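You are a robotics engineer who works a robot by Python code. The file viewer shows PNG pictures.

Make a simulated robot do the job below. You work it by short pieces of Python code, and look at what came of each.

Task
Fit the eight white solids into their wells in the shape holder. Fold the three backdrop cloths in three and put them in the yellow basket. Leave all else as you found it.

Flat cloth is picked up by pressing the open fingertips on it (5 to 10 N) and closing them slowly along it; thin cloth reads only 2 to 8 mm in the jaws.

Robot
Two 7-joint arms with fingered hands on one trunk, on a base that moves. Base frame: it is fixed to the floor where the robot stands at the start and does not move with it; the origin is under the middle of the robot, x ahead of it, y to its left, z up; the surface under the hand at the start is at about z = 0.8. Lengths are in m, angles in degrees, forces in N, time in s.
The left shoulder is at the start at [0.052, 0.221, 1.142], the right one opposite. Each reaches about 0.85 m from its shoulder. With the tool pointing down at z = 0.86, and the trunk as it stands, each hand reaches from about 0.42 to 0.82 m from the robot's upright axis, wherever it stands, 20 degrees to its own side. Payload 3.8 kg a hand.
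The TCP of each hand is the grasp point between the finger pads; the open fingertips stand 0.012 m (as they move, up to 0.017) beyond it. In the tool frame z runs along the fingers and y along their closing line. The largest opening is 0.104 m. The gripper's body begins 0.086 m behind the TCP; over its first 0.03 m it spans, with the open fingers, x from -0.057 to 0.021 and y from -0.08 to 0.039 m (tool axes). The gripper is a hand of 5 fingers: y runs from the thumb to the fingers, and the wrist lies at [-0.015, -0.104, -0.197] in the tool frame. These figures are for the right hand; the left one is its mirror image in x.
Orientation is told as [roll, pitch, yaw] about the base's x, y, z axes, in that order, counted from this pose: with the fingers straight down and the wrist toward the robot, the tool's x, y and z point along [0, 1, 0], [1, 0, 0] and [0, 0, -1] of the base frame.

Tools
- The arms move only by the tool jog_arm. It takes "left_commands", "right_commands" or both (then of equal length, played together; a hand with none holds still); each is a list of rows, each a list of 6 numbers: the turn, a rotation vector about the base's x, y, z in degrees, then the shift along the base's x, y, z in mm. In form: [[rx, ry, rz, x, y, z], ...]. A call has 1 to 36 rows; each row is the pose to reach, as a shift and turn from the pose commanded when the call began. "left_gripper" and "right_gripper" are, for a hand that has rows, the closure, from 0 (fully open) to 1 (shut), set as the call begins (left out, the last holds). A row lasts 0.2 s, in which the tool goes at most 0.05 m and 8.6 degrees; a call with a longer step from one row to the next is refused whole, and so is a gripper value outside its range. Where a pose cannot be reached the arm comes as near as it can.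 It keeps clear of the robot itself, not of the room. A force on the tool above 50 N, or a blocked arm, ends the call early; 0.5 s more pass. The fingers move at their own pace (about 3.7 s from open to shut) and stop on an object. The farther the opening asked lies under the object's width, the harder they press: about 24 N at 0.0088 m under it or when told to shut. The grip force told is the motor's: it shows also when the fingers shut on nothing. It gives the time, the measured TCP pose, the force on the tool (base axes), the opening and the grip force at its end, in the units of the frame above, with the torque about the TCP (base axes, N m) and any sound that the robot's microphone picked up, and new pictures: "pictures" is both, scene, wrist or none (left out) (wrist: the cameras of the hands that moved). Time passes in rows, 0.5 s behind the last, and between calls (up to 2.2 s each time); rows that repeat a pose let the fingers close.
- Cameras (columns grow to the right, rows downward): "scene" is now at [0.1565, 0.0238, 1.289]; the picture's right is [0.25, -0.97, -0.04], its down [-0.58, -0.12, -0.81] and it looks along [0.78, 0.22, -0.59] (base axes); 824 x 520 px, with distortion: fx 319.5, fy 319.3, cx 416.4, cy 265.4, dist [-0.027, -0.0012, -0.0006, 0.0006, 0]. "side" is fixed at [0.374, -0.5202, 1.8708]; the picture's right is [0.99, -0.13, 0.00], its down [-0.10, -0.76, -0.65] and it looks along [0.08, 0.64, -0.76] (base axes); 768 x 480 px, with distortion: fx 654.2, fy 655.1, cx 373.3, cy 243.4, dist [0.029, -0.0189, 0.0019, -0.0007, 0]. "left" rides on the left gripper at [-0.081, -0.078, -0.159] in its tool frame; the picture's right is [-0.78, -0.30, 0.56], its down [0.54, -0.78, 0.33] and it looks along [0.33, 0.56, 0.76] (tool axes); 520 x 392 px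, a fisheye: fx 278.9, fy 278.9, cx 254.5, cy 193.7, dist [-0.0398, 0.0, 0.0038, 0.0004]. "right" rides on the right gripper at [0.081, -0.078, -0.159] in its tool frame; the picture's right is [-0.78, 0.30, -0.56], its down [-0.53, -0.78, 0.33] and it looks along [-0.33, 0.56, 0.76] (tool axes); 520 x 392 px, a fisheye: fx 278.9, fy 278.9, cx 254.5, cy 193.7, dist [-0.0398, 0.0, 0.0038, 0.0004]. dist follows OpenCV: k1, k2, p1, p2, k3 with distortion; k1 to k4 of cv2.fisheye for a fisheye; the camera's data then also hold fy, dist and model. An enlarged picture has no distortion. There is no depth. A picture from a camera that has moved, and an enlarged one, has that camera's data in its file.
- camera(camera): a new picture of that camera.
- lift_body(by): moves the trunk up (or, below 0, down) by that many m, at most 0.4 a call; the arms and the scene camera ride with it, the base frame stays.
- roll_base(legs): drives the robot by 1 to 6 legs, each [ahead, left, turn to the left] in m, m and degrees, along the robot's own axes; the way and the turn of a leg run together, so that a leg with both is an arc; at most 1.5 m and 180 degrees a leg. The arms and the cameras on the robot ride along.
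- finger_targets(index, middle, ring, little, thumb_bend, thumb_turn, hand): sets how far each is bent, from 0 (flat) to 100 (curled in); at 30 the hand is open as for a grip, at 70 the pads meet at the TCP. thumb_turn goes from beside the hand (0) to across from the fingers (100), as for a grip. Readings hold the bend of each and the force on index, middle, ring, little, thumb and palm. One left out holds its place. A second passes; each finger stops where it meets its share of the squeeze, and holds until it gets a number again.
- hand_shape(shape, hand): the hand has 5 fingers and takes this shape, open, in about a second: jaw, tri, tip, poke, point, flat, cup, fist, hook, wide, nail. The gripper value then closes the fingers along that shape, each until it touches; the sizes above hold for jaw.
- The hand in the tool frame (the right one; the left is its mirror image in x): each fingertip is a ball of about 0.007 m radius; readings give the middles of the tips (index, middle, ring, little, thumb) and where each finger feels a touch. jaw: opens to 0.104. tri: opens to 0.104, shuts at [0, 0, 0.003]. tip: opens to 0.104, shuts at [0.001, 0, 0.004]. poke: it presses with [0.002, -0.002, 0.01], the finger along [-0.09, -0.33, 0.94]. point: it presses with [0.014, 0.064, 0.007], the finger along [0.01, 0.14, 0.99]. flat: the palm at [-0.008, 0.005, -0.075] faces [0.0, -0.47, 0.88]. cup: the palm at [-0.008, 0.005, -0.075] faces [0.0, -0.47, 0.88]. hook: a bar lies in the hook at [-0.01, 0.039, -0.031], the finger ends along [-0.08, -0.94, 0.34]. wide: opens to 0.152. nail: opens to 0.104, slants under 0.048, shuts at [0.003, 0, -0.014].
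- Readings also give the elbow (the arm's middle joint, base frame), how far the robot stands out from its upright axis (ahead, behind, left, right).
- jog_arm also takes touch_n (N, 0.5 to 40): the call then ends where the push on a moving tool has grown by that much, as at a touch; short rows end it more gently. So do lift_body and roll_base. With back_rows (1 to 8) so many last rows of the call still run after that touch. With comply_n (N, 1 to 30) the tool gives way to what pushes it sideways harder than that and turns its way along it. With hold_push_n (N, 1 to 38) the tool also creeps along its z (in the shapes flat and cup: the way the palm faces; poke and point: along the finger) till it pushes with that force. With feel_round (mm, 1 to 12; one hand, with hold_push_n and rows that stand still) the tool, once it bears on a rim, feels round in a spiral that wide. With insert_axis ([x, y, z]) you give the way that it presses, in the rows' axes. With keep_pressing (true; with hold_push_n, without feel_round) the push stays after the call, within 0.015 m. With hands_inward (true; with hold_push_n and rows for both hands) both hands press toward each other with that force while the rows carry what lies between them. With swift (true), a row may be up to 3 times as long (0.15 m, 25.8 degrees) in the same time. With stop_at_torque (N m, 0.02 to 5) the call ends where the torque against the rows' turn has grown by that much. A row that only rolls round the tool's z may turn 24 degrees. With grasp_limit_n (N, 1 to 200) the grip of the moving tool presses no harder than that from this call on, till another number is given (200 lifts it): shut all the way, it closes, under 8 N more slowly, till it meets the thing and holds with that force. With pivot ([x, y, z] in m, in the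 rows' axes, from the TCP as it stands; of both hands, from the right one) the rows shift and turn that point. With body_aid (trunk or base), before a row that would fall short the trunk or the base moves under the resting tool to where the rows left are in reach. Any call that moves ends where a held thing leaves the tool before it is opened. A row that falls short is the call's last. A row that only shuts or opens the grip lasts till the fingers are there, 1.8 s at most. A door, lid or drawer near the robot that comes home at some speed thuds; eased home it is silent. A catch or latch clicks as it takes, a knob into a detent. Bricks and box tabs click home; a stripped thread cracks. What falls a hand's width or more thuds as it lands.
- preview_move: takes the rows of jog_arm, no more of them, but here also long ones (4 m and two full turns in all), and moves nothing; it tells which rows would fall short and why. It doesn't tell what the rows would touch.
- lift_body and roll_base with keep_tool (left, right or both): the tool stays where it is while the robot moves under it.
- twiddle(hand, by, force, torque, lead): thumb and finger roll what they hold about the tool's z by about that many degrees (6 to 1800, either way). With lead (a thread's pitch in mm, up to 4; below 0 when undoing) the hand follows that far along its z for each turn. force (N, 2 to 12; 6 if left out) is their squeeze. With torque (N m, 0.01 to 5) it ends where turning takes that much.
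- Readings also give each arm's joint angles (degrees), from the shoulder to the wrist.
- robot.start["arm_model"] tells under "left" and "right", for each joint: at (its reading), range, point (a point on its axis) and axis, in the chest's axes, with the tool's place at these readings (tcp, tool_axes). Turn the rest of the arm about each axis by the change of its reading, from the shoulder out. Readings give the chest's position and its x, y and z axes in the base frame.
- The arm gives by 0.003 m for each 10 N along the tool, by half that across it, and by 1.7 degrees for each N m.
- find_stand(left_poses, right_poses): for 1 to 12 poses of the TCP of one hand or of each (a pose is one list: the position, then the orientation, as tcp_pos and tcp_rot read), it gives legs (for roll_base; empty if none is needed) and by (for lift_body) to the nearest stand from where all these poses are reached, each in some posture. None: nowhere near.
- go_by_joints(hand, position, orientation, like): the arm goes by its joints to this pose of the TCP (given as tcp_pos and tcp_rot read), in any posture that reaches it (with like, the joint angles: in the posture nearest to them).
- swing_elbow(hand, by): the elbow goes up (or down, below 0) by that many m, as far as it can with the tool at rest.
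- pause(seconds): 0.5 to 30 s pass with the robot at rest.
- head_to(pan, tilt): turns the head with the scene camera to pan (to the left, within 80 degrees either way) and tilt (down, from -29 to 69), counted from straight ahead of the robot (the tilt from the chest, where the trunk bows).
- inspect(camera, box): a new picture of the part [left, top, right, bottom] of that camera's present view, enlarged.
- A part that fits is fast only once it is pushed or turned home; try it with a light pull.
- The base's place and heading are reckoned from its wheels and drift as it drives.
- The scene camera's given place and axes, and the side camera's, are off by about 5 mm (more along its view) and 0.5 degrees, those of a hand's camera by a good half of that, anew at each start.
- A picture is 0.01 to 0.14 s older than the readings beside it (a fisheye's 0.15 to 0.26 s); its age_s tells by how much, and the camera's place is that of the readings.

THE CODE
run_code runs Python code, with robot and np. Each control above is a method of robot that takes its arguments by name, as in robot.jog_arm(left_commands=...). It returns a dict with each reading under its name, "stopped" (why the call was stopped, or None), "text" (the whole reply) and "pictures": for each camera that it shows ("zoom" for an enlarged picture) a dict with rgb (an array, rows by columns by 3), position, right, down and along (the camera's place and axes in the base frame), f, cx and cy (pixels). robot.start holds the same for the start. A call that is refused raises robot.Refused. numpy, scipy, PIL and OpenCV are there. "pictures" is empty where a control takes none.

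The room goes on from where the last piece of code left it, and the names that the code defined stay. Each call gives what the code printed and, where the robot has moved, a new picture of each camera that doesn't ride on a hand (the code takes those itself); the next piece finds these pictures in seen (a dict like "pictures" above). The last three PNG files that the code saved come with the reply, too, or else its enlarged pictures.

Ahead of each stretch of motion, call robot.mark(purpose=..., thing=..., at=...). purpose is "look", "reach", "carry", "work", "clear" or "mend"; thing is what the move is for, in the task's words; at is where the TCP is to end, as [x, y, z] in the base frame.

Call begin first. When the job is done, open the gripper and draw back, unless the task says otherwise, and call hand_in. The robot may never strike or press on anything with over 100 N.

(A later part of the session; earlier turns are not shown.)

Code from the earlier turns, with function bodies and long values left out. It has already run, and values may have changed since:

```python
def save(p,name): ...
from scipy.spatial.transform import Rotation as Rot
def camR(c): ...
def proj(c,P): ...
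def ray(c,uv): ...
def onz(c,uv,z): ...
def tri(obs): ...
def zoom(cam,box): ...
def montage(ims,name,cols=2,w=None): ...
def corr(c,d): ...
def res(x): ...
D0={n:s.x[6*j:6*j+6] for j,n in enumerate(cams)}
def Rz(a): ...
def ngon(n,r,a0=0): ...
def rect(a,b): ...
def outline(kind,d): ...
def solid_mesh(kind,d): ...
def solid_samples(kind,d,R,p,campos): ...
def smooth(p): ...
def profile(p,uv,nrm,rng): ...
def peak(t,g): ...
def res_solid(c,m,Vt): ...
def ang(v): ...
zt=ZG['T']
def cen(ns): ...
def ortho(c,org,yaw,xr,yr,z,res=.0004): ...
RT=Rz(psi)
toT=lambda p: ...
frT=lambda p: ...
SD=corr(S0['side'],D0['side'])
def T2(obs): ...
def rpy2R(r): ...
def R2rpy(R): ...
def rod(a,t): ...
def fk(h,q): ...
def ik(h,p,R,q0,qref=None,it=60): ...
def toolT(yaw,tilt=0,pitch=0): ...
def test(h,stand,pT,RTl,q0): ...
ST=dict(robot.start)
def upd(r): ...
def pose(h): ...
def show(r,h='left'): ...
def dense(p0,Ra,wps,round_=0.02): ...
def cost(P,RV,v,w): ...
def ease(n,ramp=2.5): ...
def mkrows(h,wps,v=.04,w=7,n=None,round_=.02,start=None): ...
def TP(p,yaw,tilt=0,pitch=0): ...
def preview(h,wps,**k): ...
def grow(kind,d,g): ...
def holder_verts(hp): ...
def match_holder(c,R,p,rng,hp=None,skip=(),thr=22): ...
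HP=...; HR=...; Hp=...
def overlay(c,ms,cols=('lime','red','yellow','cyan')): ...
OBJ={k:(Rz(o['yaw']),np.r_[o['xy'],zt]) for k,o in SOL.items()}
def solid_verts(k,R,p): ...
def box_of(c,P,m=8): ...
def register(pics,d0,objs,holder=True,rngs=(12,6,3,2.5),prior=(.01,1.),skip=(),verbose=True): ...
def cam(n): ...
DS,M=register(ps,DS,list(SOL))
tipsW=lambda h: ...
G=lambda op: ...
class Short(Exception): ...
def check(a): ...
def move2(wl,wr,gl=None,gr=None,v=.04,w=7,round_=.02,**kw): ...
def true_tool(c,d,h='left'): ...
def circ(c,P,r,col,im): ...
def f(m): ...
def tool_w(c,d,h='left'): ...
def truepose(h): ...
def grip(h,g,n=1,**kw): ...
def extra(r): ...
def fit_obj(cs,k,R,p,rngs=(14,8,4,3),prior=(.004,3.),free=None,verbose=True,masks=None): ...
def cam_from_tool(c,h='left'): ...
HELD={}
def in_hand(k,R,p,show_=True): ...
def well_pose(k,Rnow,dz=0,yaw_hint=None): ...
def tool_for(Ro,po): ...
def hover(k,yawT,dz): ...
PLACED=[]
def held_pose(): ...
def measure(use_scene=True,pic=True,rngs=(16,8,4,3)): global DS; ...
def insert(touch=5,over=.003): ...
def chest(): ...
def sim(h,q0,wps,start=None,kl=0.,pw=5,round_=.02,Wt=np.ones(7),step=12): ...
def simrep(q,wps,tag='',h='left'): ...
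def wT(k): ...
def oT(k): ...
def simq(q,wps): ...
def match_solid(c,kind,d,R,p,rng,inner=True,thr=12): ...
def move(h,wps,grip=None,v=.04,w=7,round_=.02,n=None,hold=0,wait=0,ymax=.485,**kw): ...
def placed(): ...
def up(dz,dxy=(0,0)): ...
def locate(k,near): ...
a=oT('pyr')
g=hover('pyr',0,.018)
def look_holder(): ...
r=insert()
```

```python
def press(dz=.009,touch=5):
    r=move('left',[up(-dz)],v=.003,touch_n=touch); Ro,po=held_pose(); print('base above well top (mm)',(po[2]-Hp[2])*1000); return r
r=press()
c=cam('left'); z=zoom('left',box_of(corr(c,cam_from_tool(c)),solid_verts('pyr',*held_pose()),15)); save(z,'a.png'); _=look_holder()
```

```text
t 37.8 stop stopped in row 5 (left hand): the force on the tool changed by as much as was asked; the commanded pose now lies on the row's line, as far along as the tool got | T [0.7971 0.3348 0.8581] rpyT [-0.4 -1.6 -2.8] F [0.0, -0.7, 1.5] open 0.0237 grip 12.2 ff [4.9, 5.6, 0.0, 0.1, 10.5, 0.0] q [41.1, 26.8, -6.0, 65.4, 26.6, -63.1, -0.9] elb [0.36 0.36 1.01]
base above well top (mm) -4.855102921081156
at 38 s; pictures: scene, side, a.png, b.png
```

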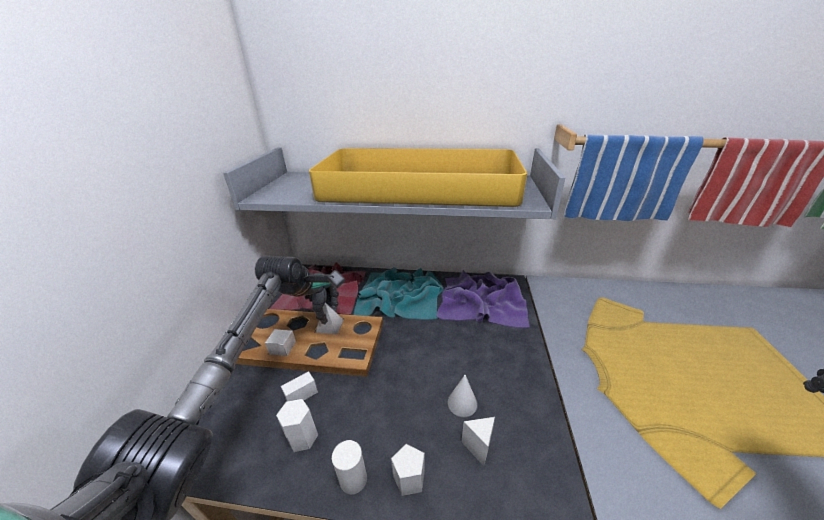

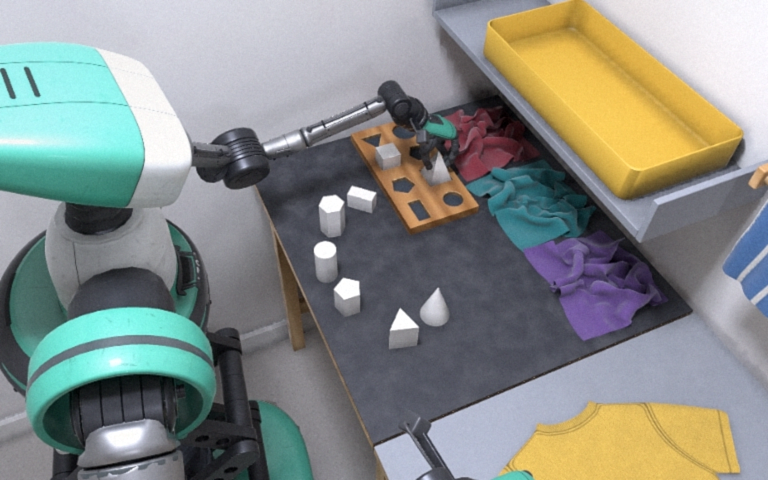

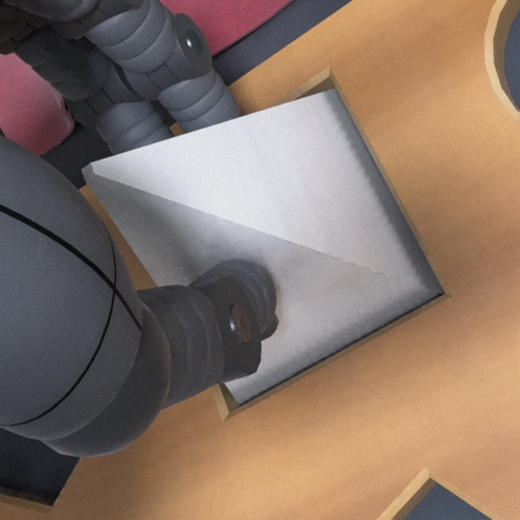

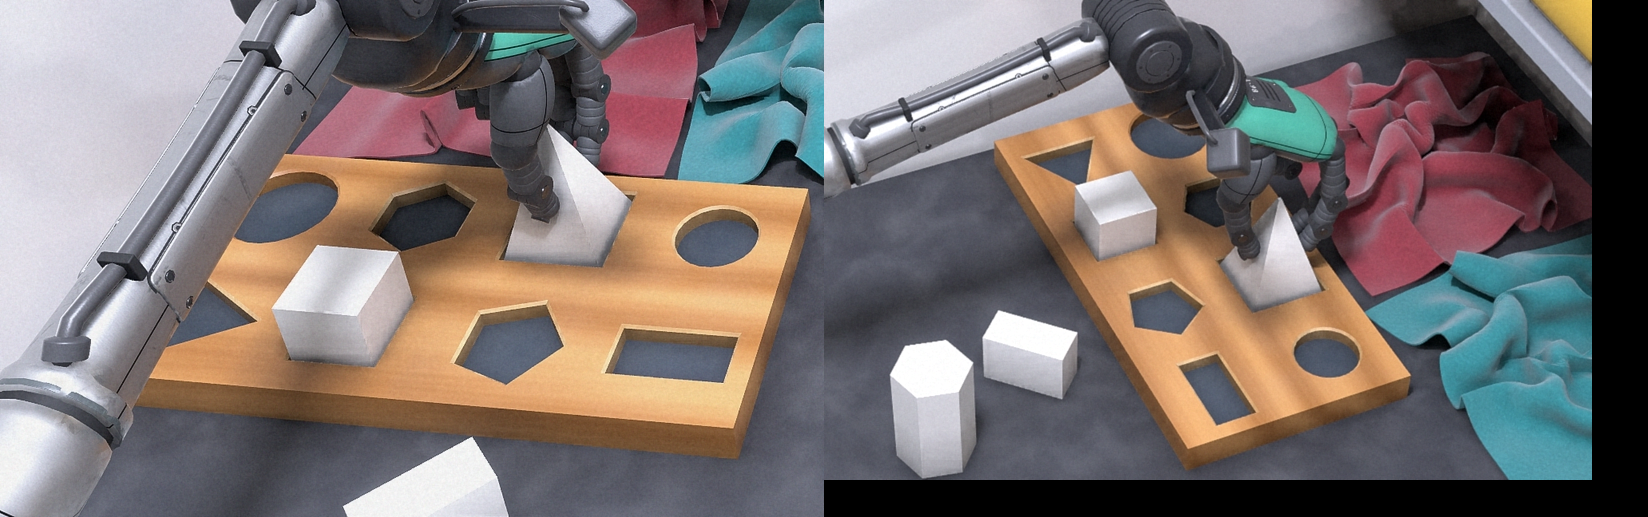

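```python
def check_seat(k,Ro,po,hand=True):
    global DS
    others=[o for o in OBJ if o!=k]; Vs=solid_verts(k,Ro,po); cs=[]
    if hand:
        c=cam('left'); d,_=register([c],cam_from_tool(c),others,rngs=(12,6,3),skip=PLACED+[k],verbose=False); cs.append(corr(zoom('left',box_of(corr(c,d),Vs,10)),d))
    s_=cam('scene'); HV=holder_verts(HP)[0]@HR.T+Hp
    za=zoom('scene',box_of(corr(s_,DS),np.r_[HV,Vs],5)); DS,_=register([za,s_],DS,others,rngs=(6,3,2.5),skip=PLACED+[k],verbose=False)
    cs+=[corr(za,DS),corr(zoom('side',box_of(SD,Vs,25)),D0['side'])]
    Ro,po,M=fit_obj(cs,k,Ro,po,rngs=(10,6,4,3)); Rw,pw=well_pose(k,Ro)
    print(k,'base-well T mm',(toT(po-pw)*1000).round(2),'rot T',np.degrees(toT(Rot.from_matrix(Ro@Rw.T).as_rotvec())).round(2))
    montage([overlay(c_,[m['alluv'],m['uv']],('red','lime')) for c_,m in M],'a.png',2); return Ro,po
Ro,po=check_seat('pyr',*held_pose())
```

```text
obj pyr [-0.4  1.1 -4.2] [ 1.03 -0.25 -0.35] n [45, 47, 50] med 0.38 inl 0.85
pyr base-well T mm [ 0.5   0.97 -9.06] rot T [ 0.98 -0.81 -0.29]
at 38 s; pictures: a.png
```

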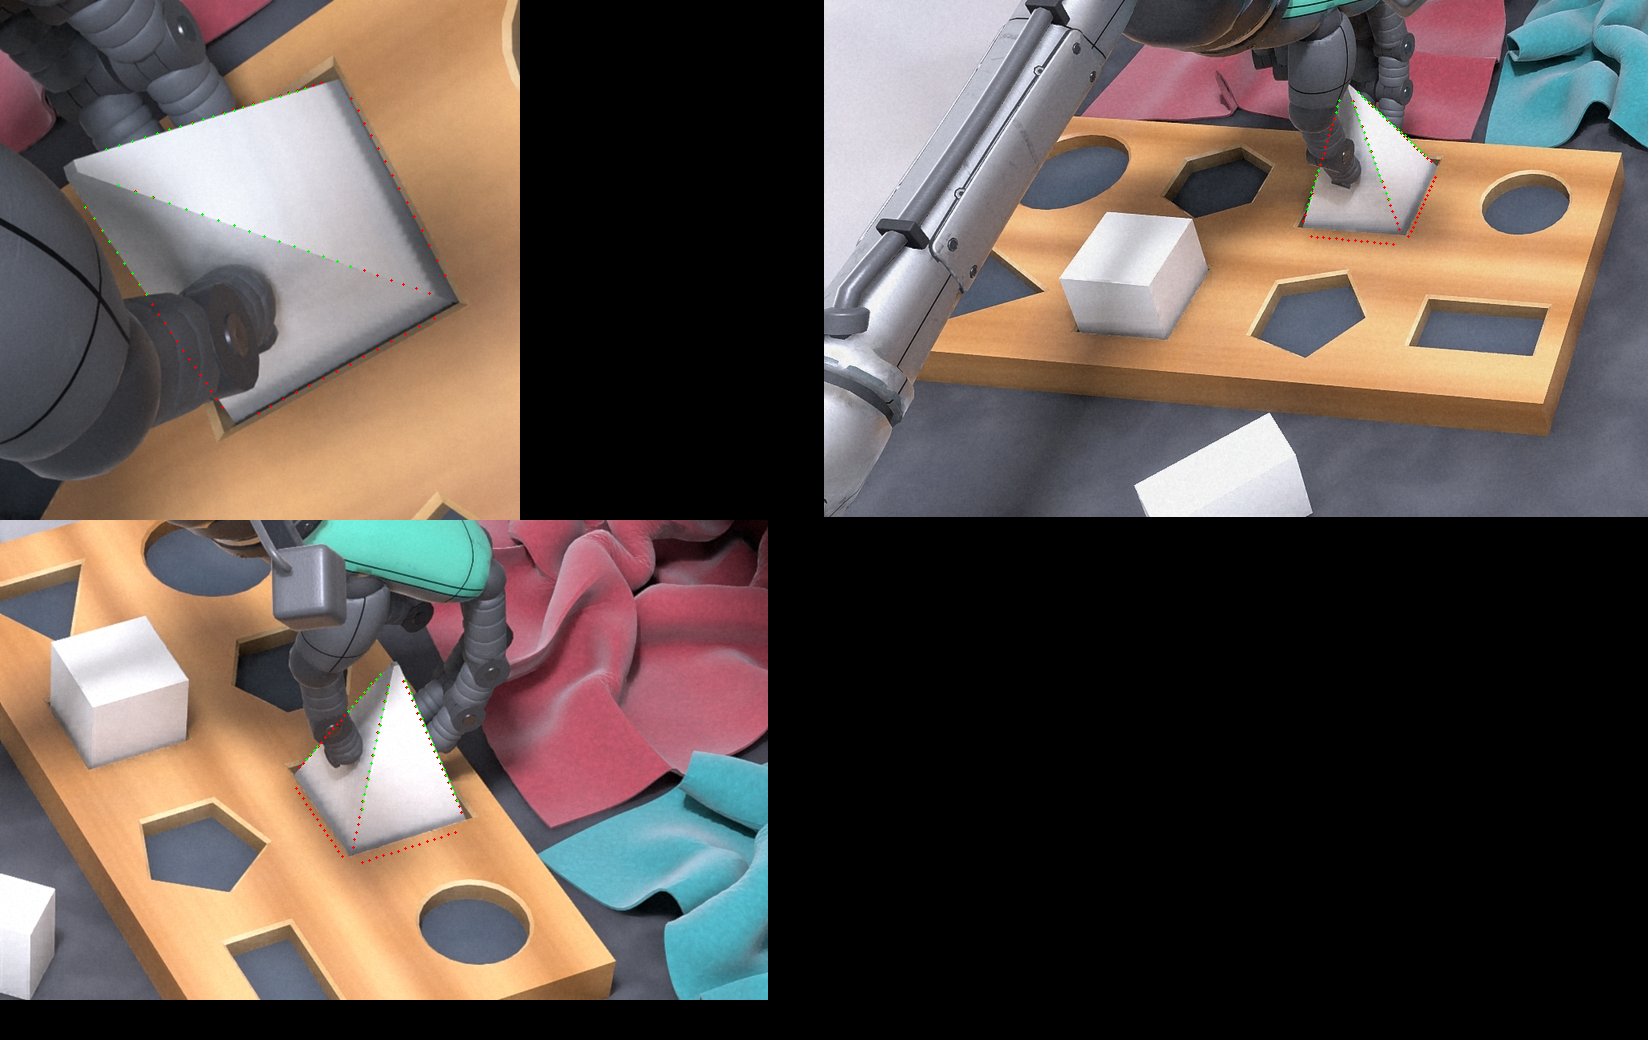

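```python
placed(); a=oT('hex')
robot.mark(purpose='clear',thing='white pyramid',at=list(up(.06)[0]))
r=grip('left',G(.046))
robot.mark(purpose='reach',thing='white hexagonal prism',at=list(frT([a[0],a[1],zt+.066])))
r=move('left',[up(.068),TP([.70,.325,.925],5),TP([a[0]+.001,a[1],.906],18.3)],round_=.012,grip=G(.070))
locate('hex',list(OBJ))
```

```text
t 39.5 stop None | T [0.7974 0.3352 0.8574] rpyT [-0.4 -1.5 -2.8] F [-0.3, -0.3, 0.1] open 0.0455 grip 0.0 ff [0.0, 0.1, 0.1, 0.1, 0.1, 0.0] q [41.1, 26.8, -6.0, 65.3, 26.6, -63.0, -1.0] elb [0.36 0.36 1.01]
t 42.3 stop None | T [0.5214 0.2915 0.9097] rpyT [ 0.1 -0.9 18. ] F [-0.4, -0.1, 0.1] open 0.0706 grip 0.1 ff [0.0, 0.0, 0.1, 0.1, 0.0, 0.0] q [-9.3, 26.5, 6.9, 140.2, 7.3, -93.9, 36.3] elb [0.15 0.39 0.95]
reg [ 5.2  3.9 -3.8] [0.14 0.3  0.03] n 474 med 0.21 inl 0.96
reg [ 5.6  4.4 -2.7] [0.06 0.42 0.01] n 684 med 0.31 inl 0.95
true-told T [ 0.4777  3.5663 -3.7918] hex in tool [  1.2239  -3.3107 104.3664]
at 42 s; pictures: scene, side, a.png
```

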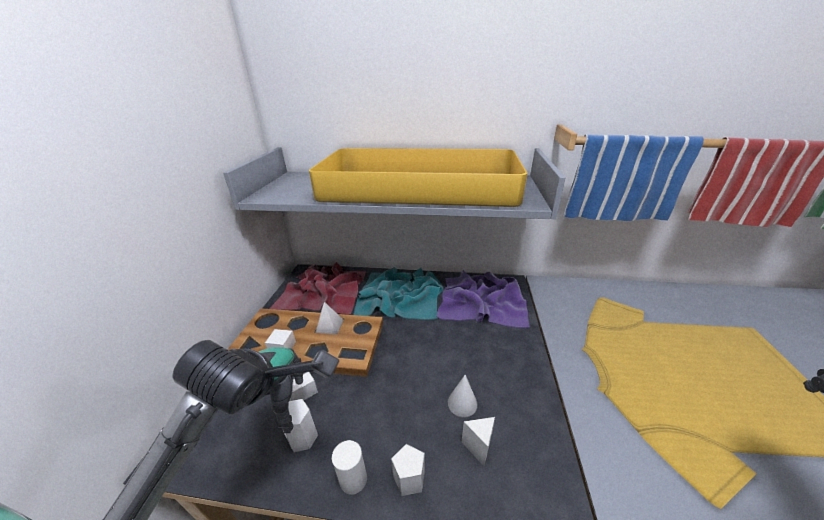

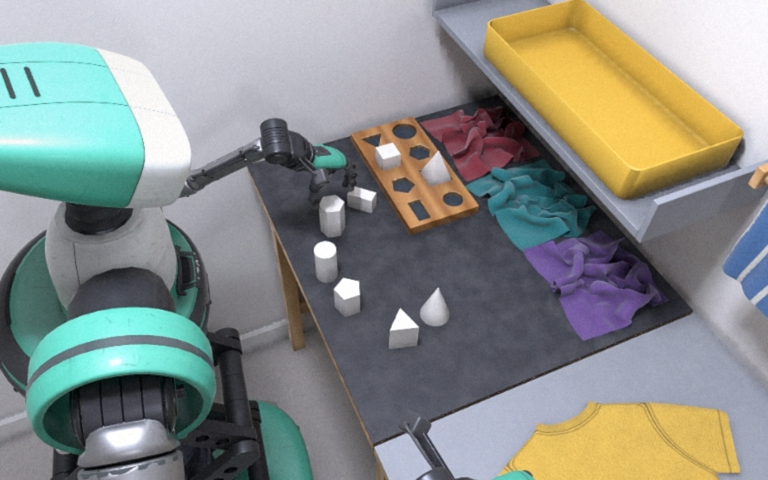

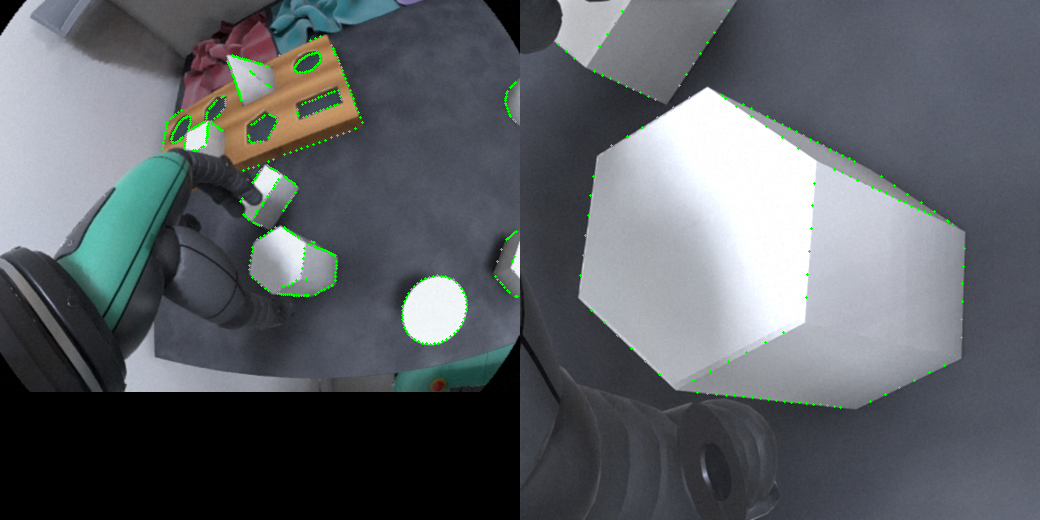

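```python
def gp(k,z,yaw,tilt=0,dy=.0015,dx=0):
    a=oT(k); return TP(np.r_[a[:2],z]+toolT(yaw,tilt)@[dx,dy,0],yaw,tilt)
r=move('left',[gp('hex',.868,18.3)],v=.02)
r=grip('left',1,grasp_limit_n=12); extra(r); print(ST['left_fingertips'])
in_hand('hex',*OBJ['hex'])
```

```text
t 43.2 stop None | T [0.5197 0.2931 0.8711] rpyT [-0.2  0.1 18.4] F [0.0, 0.1, 0.1] open 0.0706 grip 0.0 ff [0.0, 0.0, 0.0, 0.0, 0.0, 0.0] q [-13.4, 25.0, 6.1, 136.7, 5.3, -87.3, 37.1] elb [0.13 0.38 0.95]
t 45.3 stop None | T [0.5199 0.2931 0.8714] rpyT [-0.2  0.  18.4] F [0.3, 0.0, 0.3] open 0.0386 grip 11.7 ff [5.2, 6.6, 0.0, 0.0, 11.5, 0.0] q [-13.4, 25.0, 6.1, 136.7, 5.2, -87.3, 37.1] elb [0.13 0.38 0.95]
[[-0.0088, 0.026, 0.0042], [0.0087, 0.0249, 0.003], [0.0253, -0.0065, -0.06], [0.036, -0.0078, -0.0664], [0.0002, -0.0311, 0.0033]]
obj hex [-1.2 -1.3 -0.2] [-0.24  0.    1.  ] n [90] med 0.07 inl 0.98
in tool [-0.794  -2.7751 66.3318] obj rpy [  0.1   0.2 109.3]
at 45 s; pictures: scene, side, a.png
```

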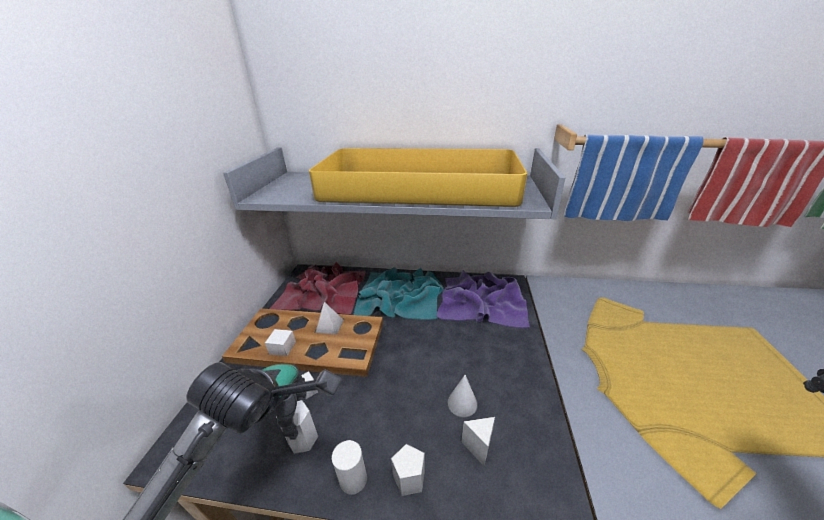

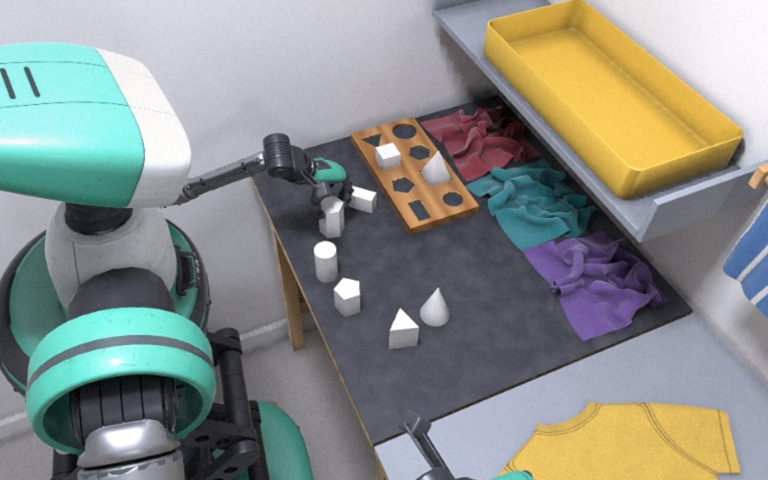

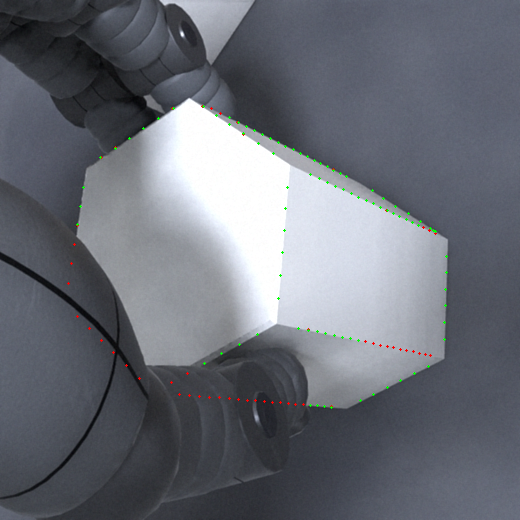

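```python
g=hover('hex',30,.018); print(toT(g[0]),R2rpy(RT.T@g[1]))
robot.mark(purpose='carry',thing='white hexagonal prism',at=list(g[0]-[0,0,.028]))
r=move('left',[up(.07,(.008,0)),(g[0]+frT([-.002,0,.04]),g[1]),g],round_=.014,v=.035,hold=1); extra(r)
Ro,po=measure()
```

```text
[0.7931 0.4253 0.9076] [ 0.2906  0.1758 29.213 ]
t 48.5 stop None | T [0.7936 0.422  0.9109] rpyT [ 0.1 -0.1 29. ] F [-0.3, -0.3, -0.8] open 0.0396 grip 12.3 ff [5.2, 6.4, 0.0, 0.1, 11.6, 0.0] q [45.8, 28.6, -2.6, 65.8, 7.5, -74.9, 26.8] elb [0.38 0.36 1.03]
reg [1.9 4.6 0.4] [0.15 0.59 0.36] n 232 med 0.19 inl 0.96
reg [0.  2.9 0.8] [0.52 0.17 0.24] n 363 med 0.34 inl 0.89
obj hex [ 0.  -0.2 -0.4] [-1.12 -1.08  0.21] n [95] med 0.10 inl 0.99
hand only base-well T mm [-3.46 -0.02 21.69] rot T [-0.86 -1.05  0.25]
reg [-1.4 -2.6  7.4] [ 0.07 -0.24  0.58] n 1193 med 0.29 inl 0.89
obj hex [ 0.1  0.4 -2.3] [-0.8   0.02 -0.16] n [86, 116, 106] med 0.41 inl 0.68
all views base-well T mm [-3.36 -0.18 19.42] rot T [-1.63 -0.81  0.1 ]
in tool [-2.2472 -2.9443 68.9367] true-told T [-4.7033  3.8176  0.8098]
at 49 s; pictures: scene, side, a.png
```

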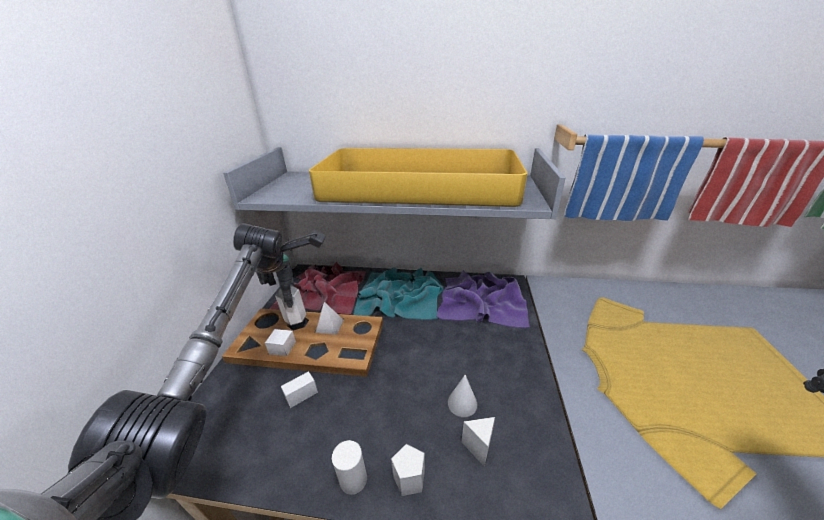

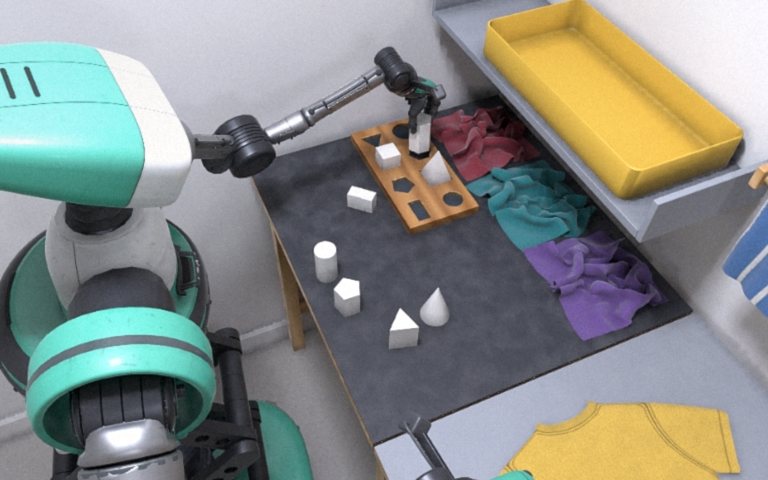

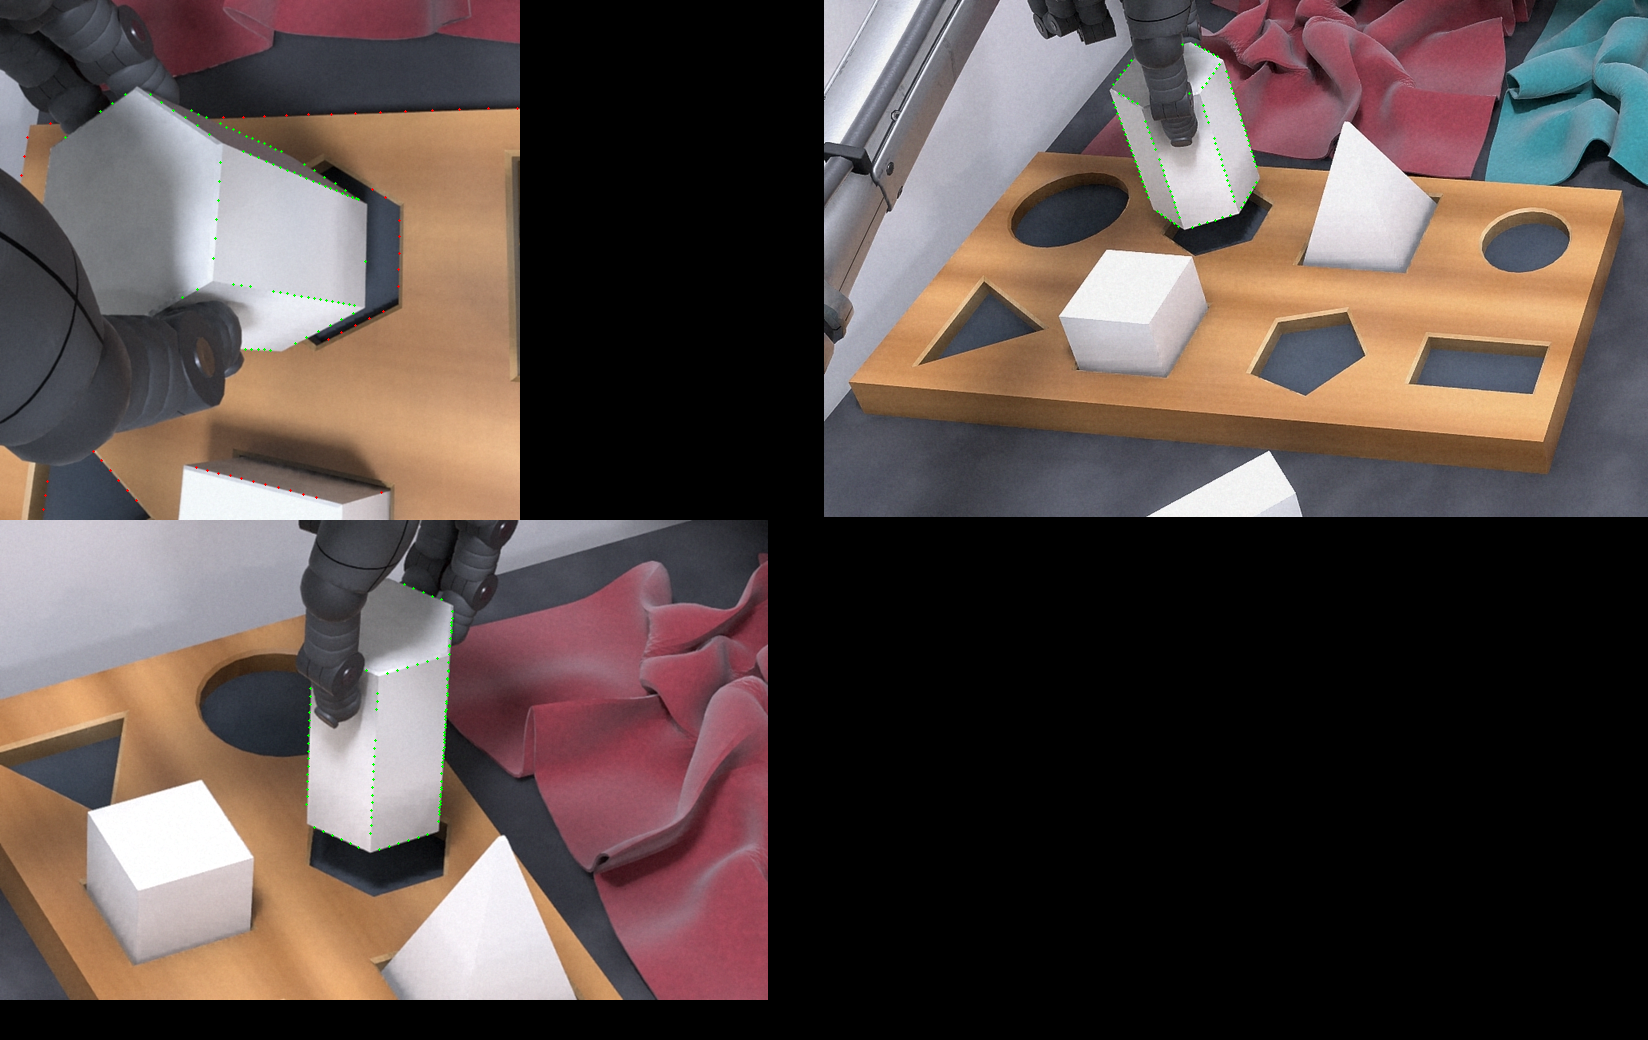

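```python
r=insert(touch=6); Ro,po=check_seat('hex',*held_pose())
```

```text
t 50.9 stop None | T [0.798  0.42   0.8822] rpyT [ 1.8 -0.5 28.9] F [-1.3, -0.1, 5.0] open 0.0398 grip 11.4 ff [5.0, 7.7, 0.1, 0.0, 13.6, 0.0] q [46.0, 27.3, -4.3, 61.2, 5.2, -70.7, 27.8] elb [0.38 0.36 1.03]
base above well top (mm) -9.313106125222848
obj hex [-0.1  0.3 -1.3] [ 0.71  0.19 -0.02] n [76, 85, 68] med 0.27 inl 0.84
hex base-well T mm [  0.46   0.67 -10.63] rot T [ 0.79 -0.33 -0.02]
at 51 s; pictures: scene, side, a.png
```

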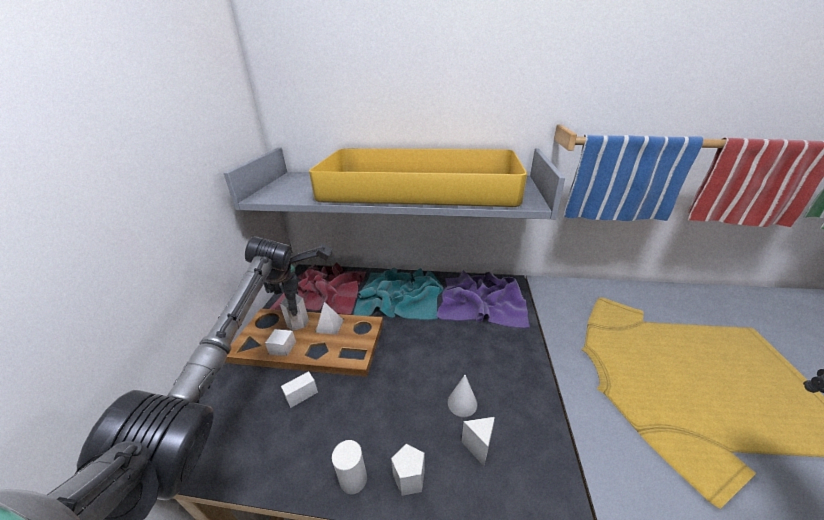

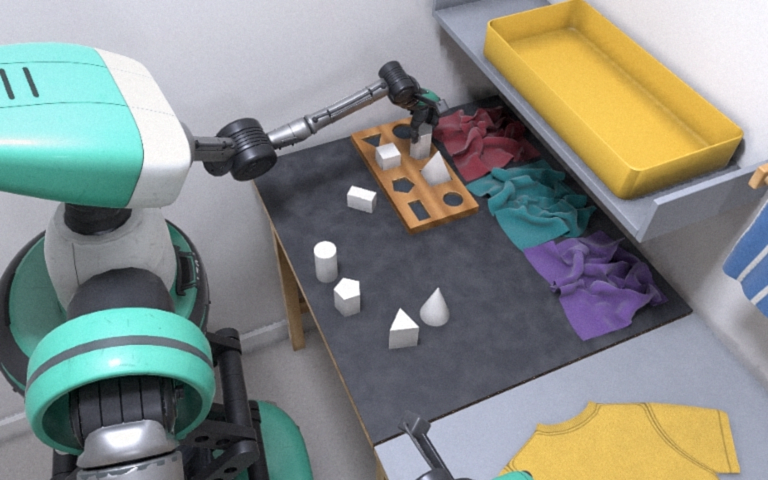

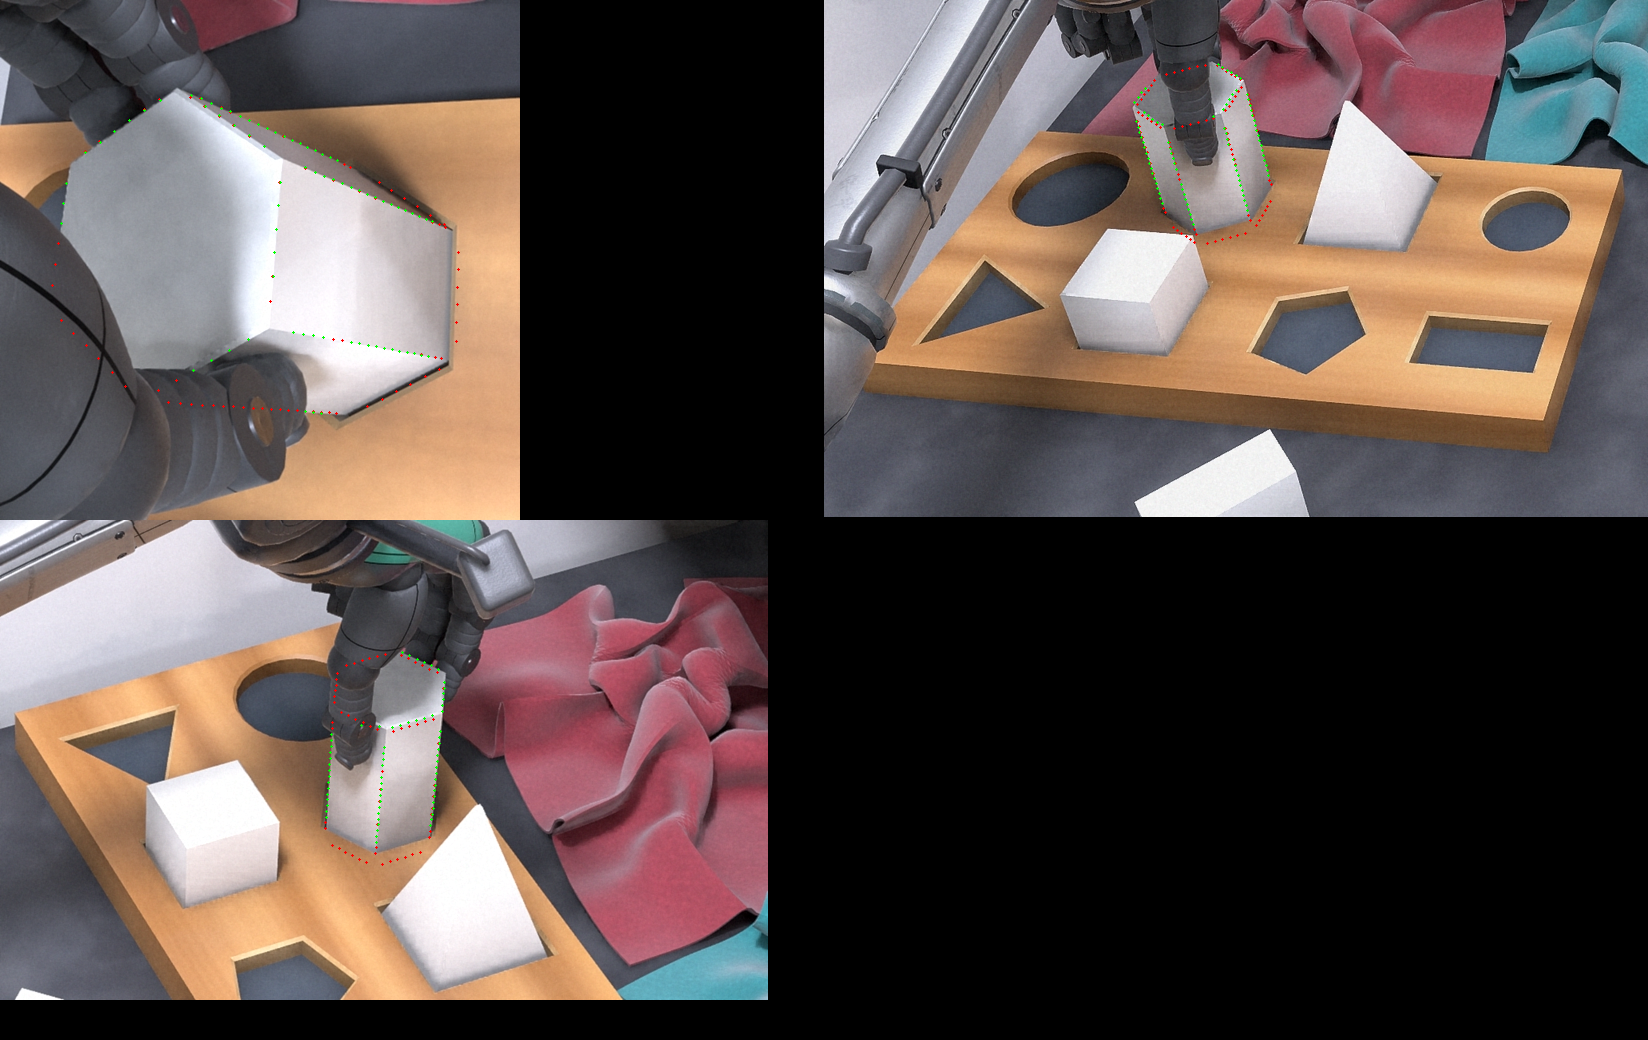

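```python
def placed(fit=None):
    k=HELD['k']; Rw,pw=well_pose(k,held_pose()[0],-HP['dep']); OBJ[k]=(Rw,pw); PLACED.append(k); HELD.clear()
_reg=register
def register(pics,d0,objs,**kw):
    return _reg(pics,d0,[o for o in objs if o not in PLACED],**kw)
placed(); a=oT('box')
robot.mark(purpose='clear',thing='white hexagonal prism',at=list(up(.04)[0]))
r=grip('left',G(.060))
robot.mark(purpose='reach',thing='white rectangular block',at=list(frT([a[0],a[1],.832])))
r=move('left',[up(.042),TP([.66,.36,.915],40),TP([a[0],a[1],.875],45.4)],round_=.012)
locate('box',list(OBJ))
```

```text
t 53.2 stop None | T [0.7983 0.4196 0.8825] rpyT [ 1.9 -0.4 28.9] F [0.0, -0.3, 0.0] open 0.0605 grip 0.0 ff [0.1, 0.0, 0.0, 0.0, 0.0, 0.0] q [46.0, 27.3, -4.4, 61.4, 5.2, -71.0, 27.8] elb [0.38 0.36 1.03]
t 55.4 stop None | T [0.6077 0.3318 0.8708] rpyT [-0.6  0.3 45.1] F [0.0, 0.2, 0.2] open 0.0605 grip 0.1 ff [0.0, 0.0, 0.0, 0.0, 0.0, 0.0] q [9.3, 21.7, 0.4, 115.5, -7.6, -97.6, 52.9] elb [0.23 0.35 0.94]
reg [4.9 8.  0.4] [0.14 0.2  0.15] n 259 med 0.16 inl 0.98
reg [5.4 8.8 1. ] [0.05 0.36 0.01] n 365 med 0.30 inl 0.96
true-told T [1.9907 5.3359 0.3621] box in tool [ 3.0445 -4.7449 69.6623]
at 55 s; pictures: scene, side, a.png
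```

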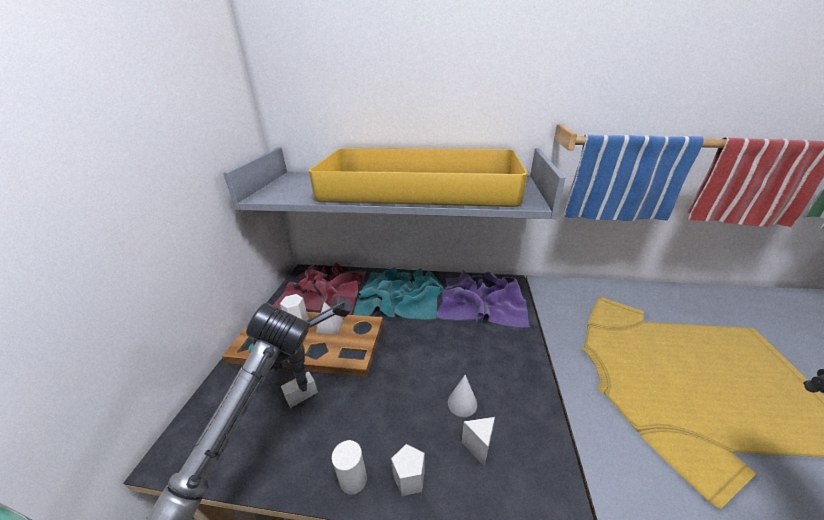

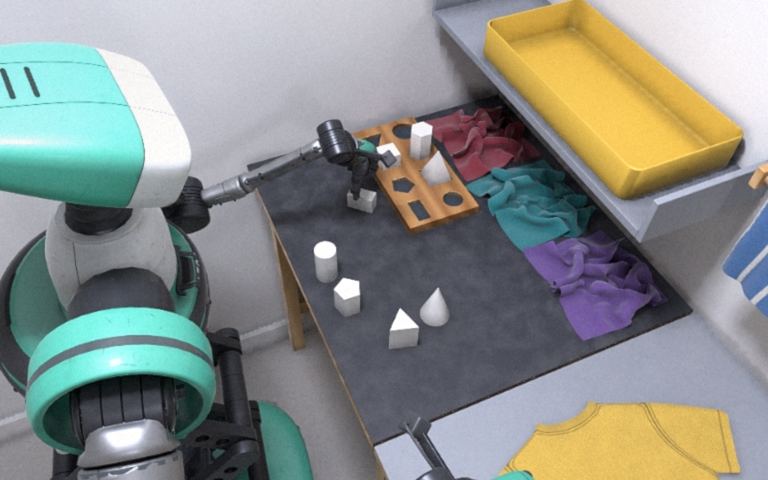

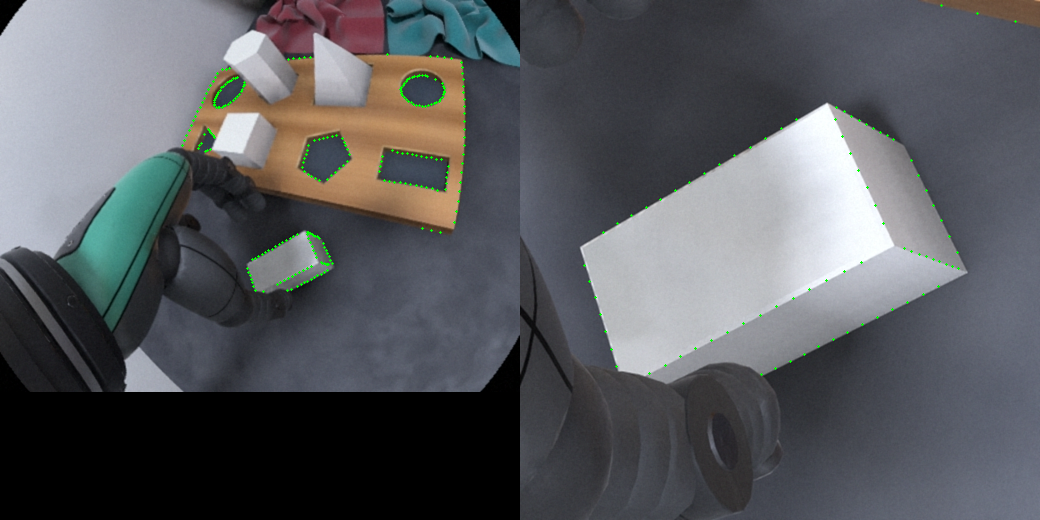

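```python
r=move('left',[gp('box',.8315,45.4,dy=.003)],v=.02,grip=G(.052))
r=grip('left',1,grasp_limit_n=12); extra(r); print(ST['left_fingertips'])
in_hand('box',*OBJ['box'],show_=False)
ff=ST['left_finger forces']; assert ff[4]>6 and ff[0]+ff[1]>6
g=hover('box',0,.018); print(toT(g[0]),R2rpy(RT.T@g[1]))
robot.mark(purpose='carry',thing='white rectangular block',at=list(g[0]-[0,0,.028]))
r=move('left',[up(.055),(g[0]+frT([-.005,.005,.016]),g[1]),g],round_=.012,v=.03,hold=1); extra(r)
Ro,po=measure()
```

```text
t 56.2 stop None | T [0.6041 0.3322 0.8305] rpyT [-0.4 -0.2 45.6] F [0.0, 0.0, 0.2] open 0.0499 grip 0.0 ff [0.1, 0.0, 0.0, 0.0, 0.0, 0.0] q [5.5, 21.4, -1.0, 112.4, -9.4, -91.6, 56.5] elb [0.21 0.35 0.93]
t 58.1 stop None | T [0.6042 0.3321 0.8308] rpyT [-0.4 -0.3 45.6] F [-0.2, -0.1, 0.1] open 0.0239 grip 11.9 ff [5.7, 4.7, 0.0, 0.1, 10.3, 0.1] q [5.5, 21.4, -1.0, 112.4, -9.4, -91.6, 56.5] elb [0.21 0.35 0.93]
[[-0.0088, 0.0185, 0.0041], [0.0093, 0.0187, 0.0034], [0.0257, -0.0061, -0.0606], [0.0361, -0.0071, -0.0672], [0.0001, -0.0206, 0.0035]]
obj box [2.4 2.  2.3] [-0.72  0.69  0.94] n [65] med 0.09 inl 1.00
in tool [-1.0022 -0.4674 27.2871] obj rpy [ -1.    0.3 -43.7]
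[0.707  0.2564 0.8686] [-0.3212 -1.1404 -0.5866]
t 60.6 stop None | T [0.7053 0.2507 0.868 ] rpyT [-0.7 -1.1 -0.8] F [0.1, -0.2, -0.1] open 0.0235 grip 11.9 ff [5.6, 4.8, 0.0, 0.0, 10.4, 0.0] q [23.7, 26.5, -8.3, 97.5, 18.7, -75.1, 18.3] elb [0.3  0.36 0.97]
reg [10.9 -0.3  6. ] [1.15 2.58 0.97] n 112 med 0.43 inl 0.87
reg [11.5  1.1  8.7] [0.8  2.87 0.91] n 136 med 0.34 inl 0.91
obj box [-0.4 -0.9 -0.4] [ 0.6  -0.14 -0.57] n [55] med 0.10 inl 0.98
hand only base-well T mm [-5.18 -0.38 23.56] rot T [1.72 2.27 0.14]
reg [-1.3 -2.8  7.3] [ 0.09 -0.23  0.57] n 697 med 0.22 inl 0.92
obj box [ 0. -0. -0.] [-0.01 -0.04  0.11] n [55, 30, 18] med 0.36 inl 0.64
all views base-well T mm [-5.17 -0.42 23.56] rot T [1.7  2.24 0.25]
in tool [-1.6332 -0.9878 27.6789] true-told T [-1.7536  5.3975  6.5422]
at 61 s; pictures: scene, side, a.png
```

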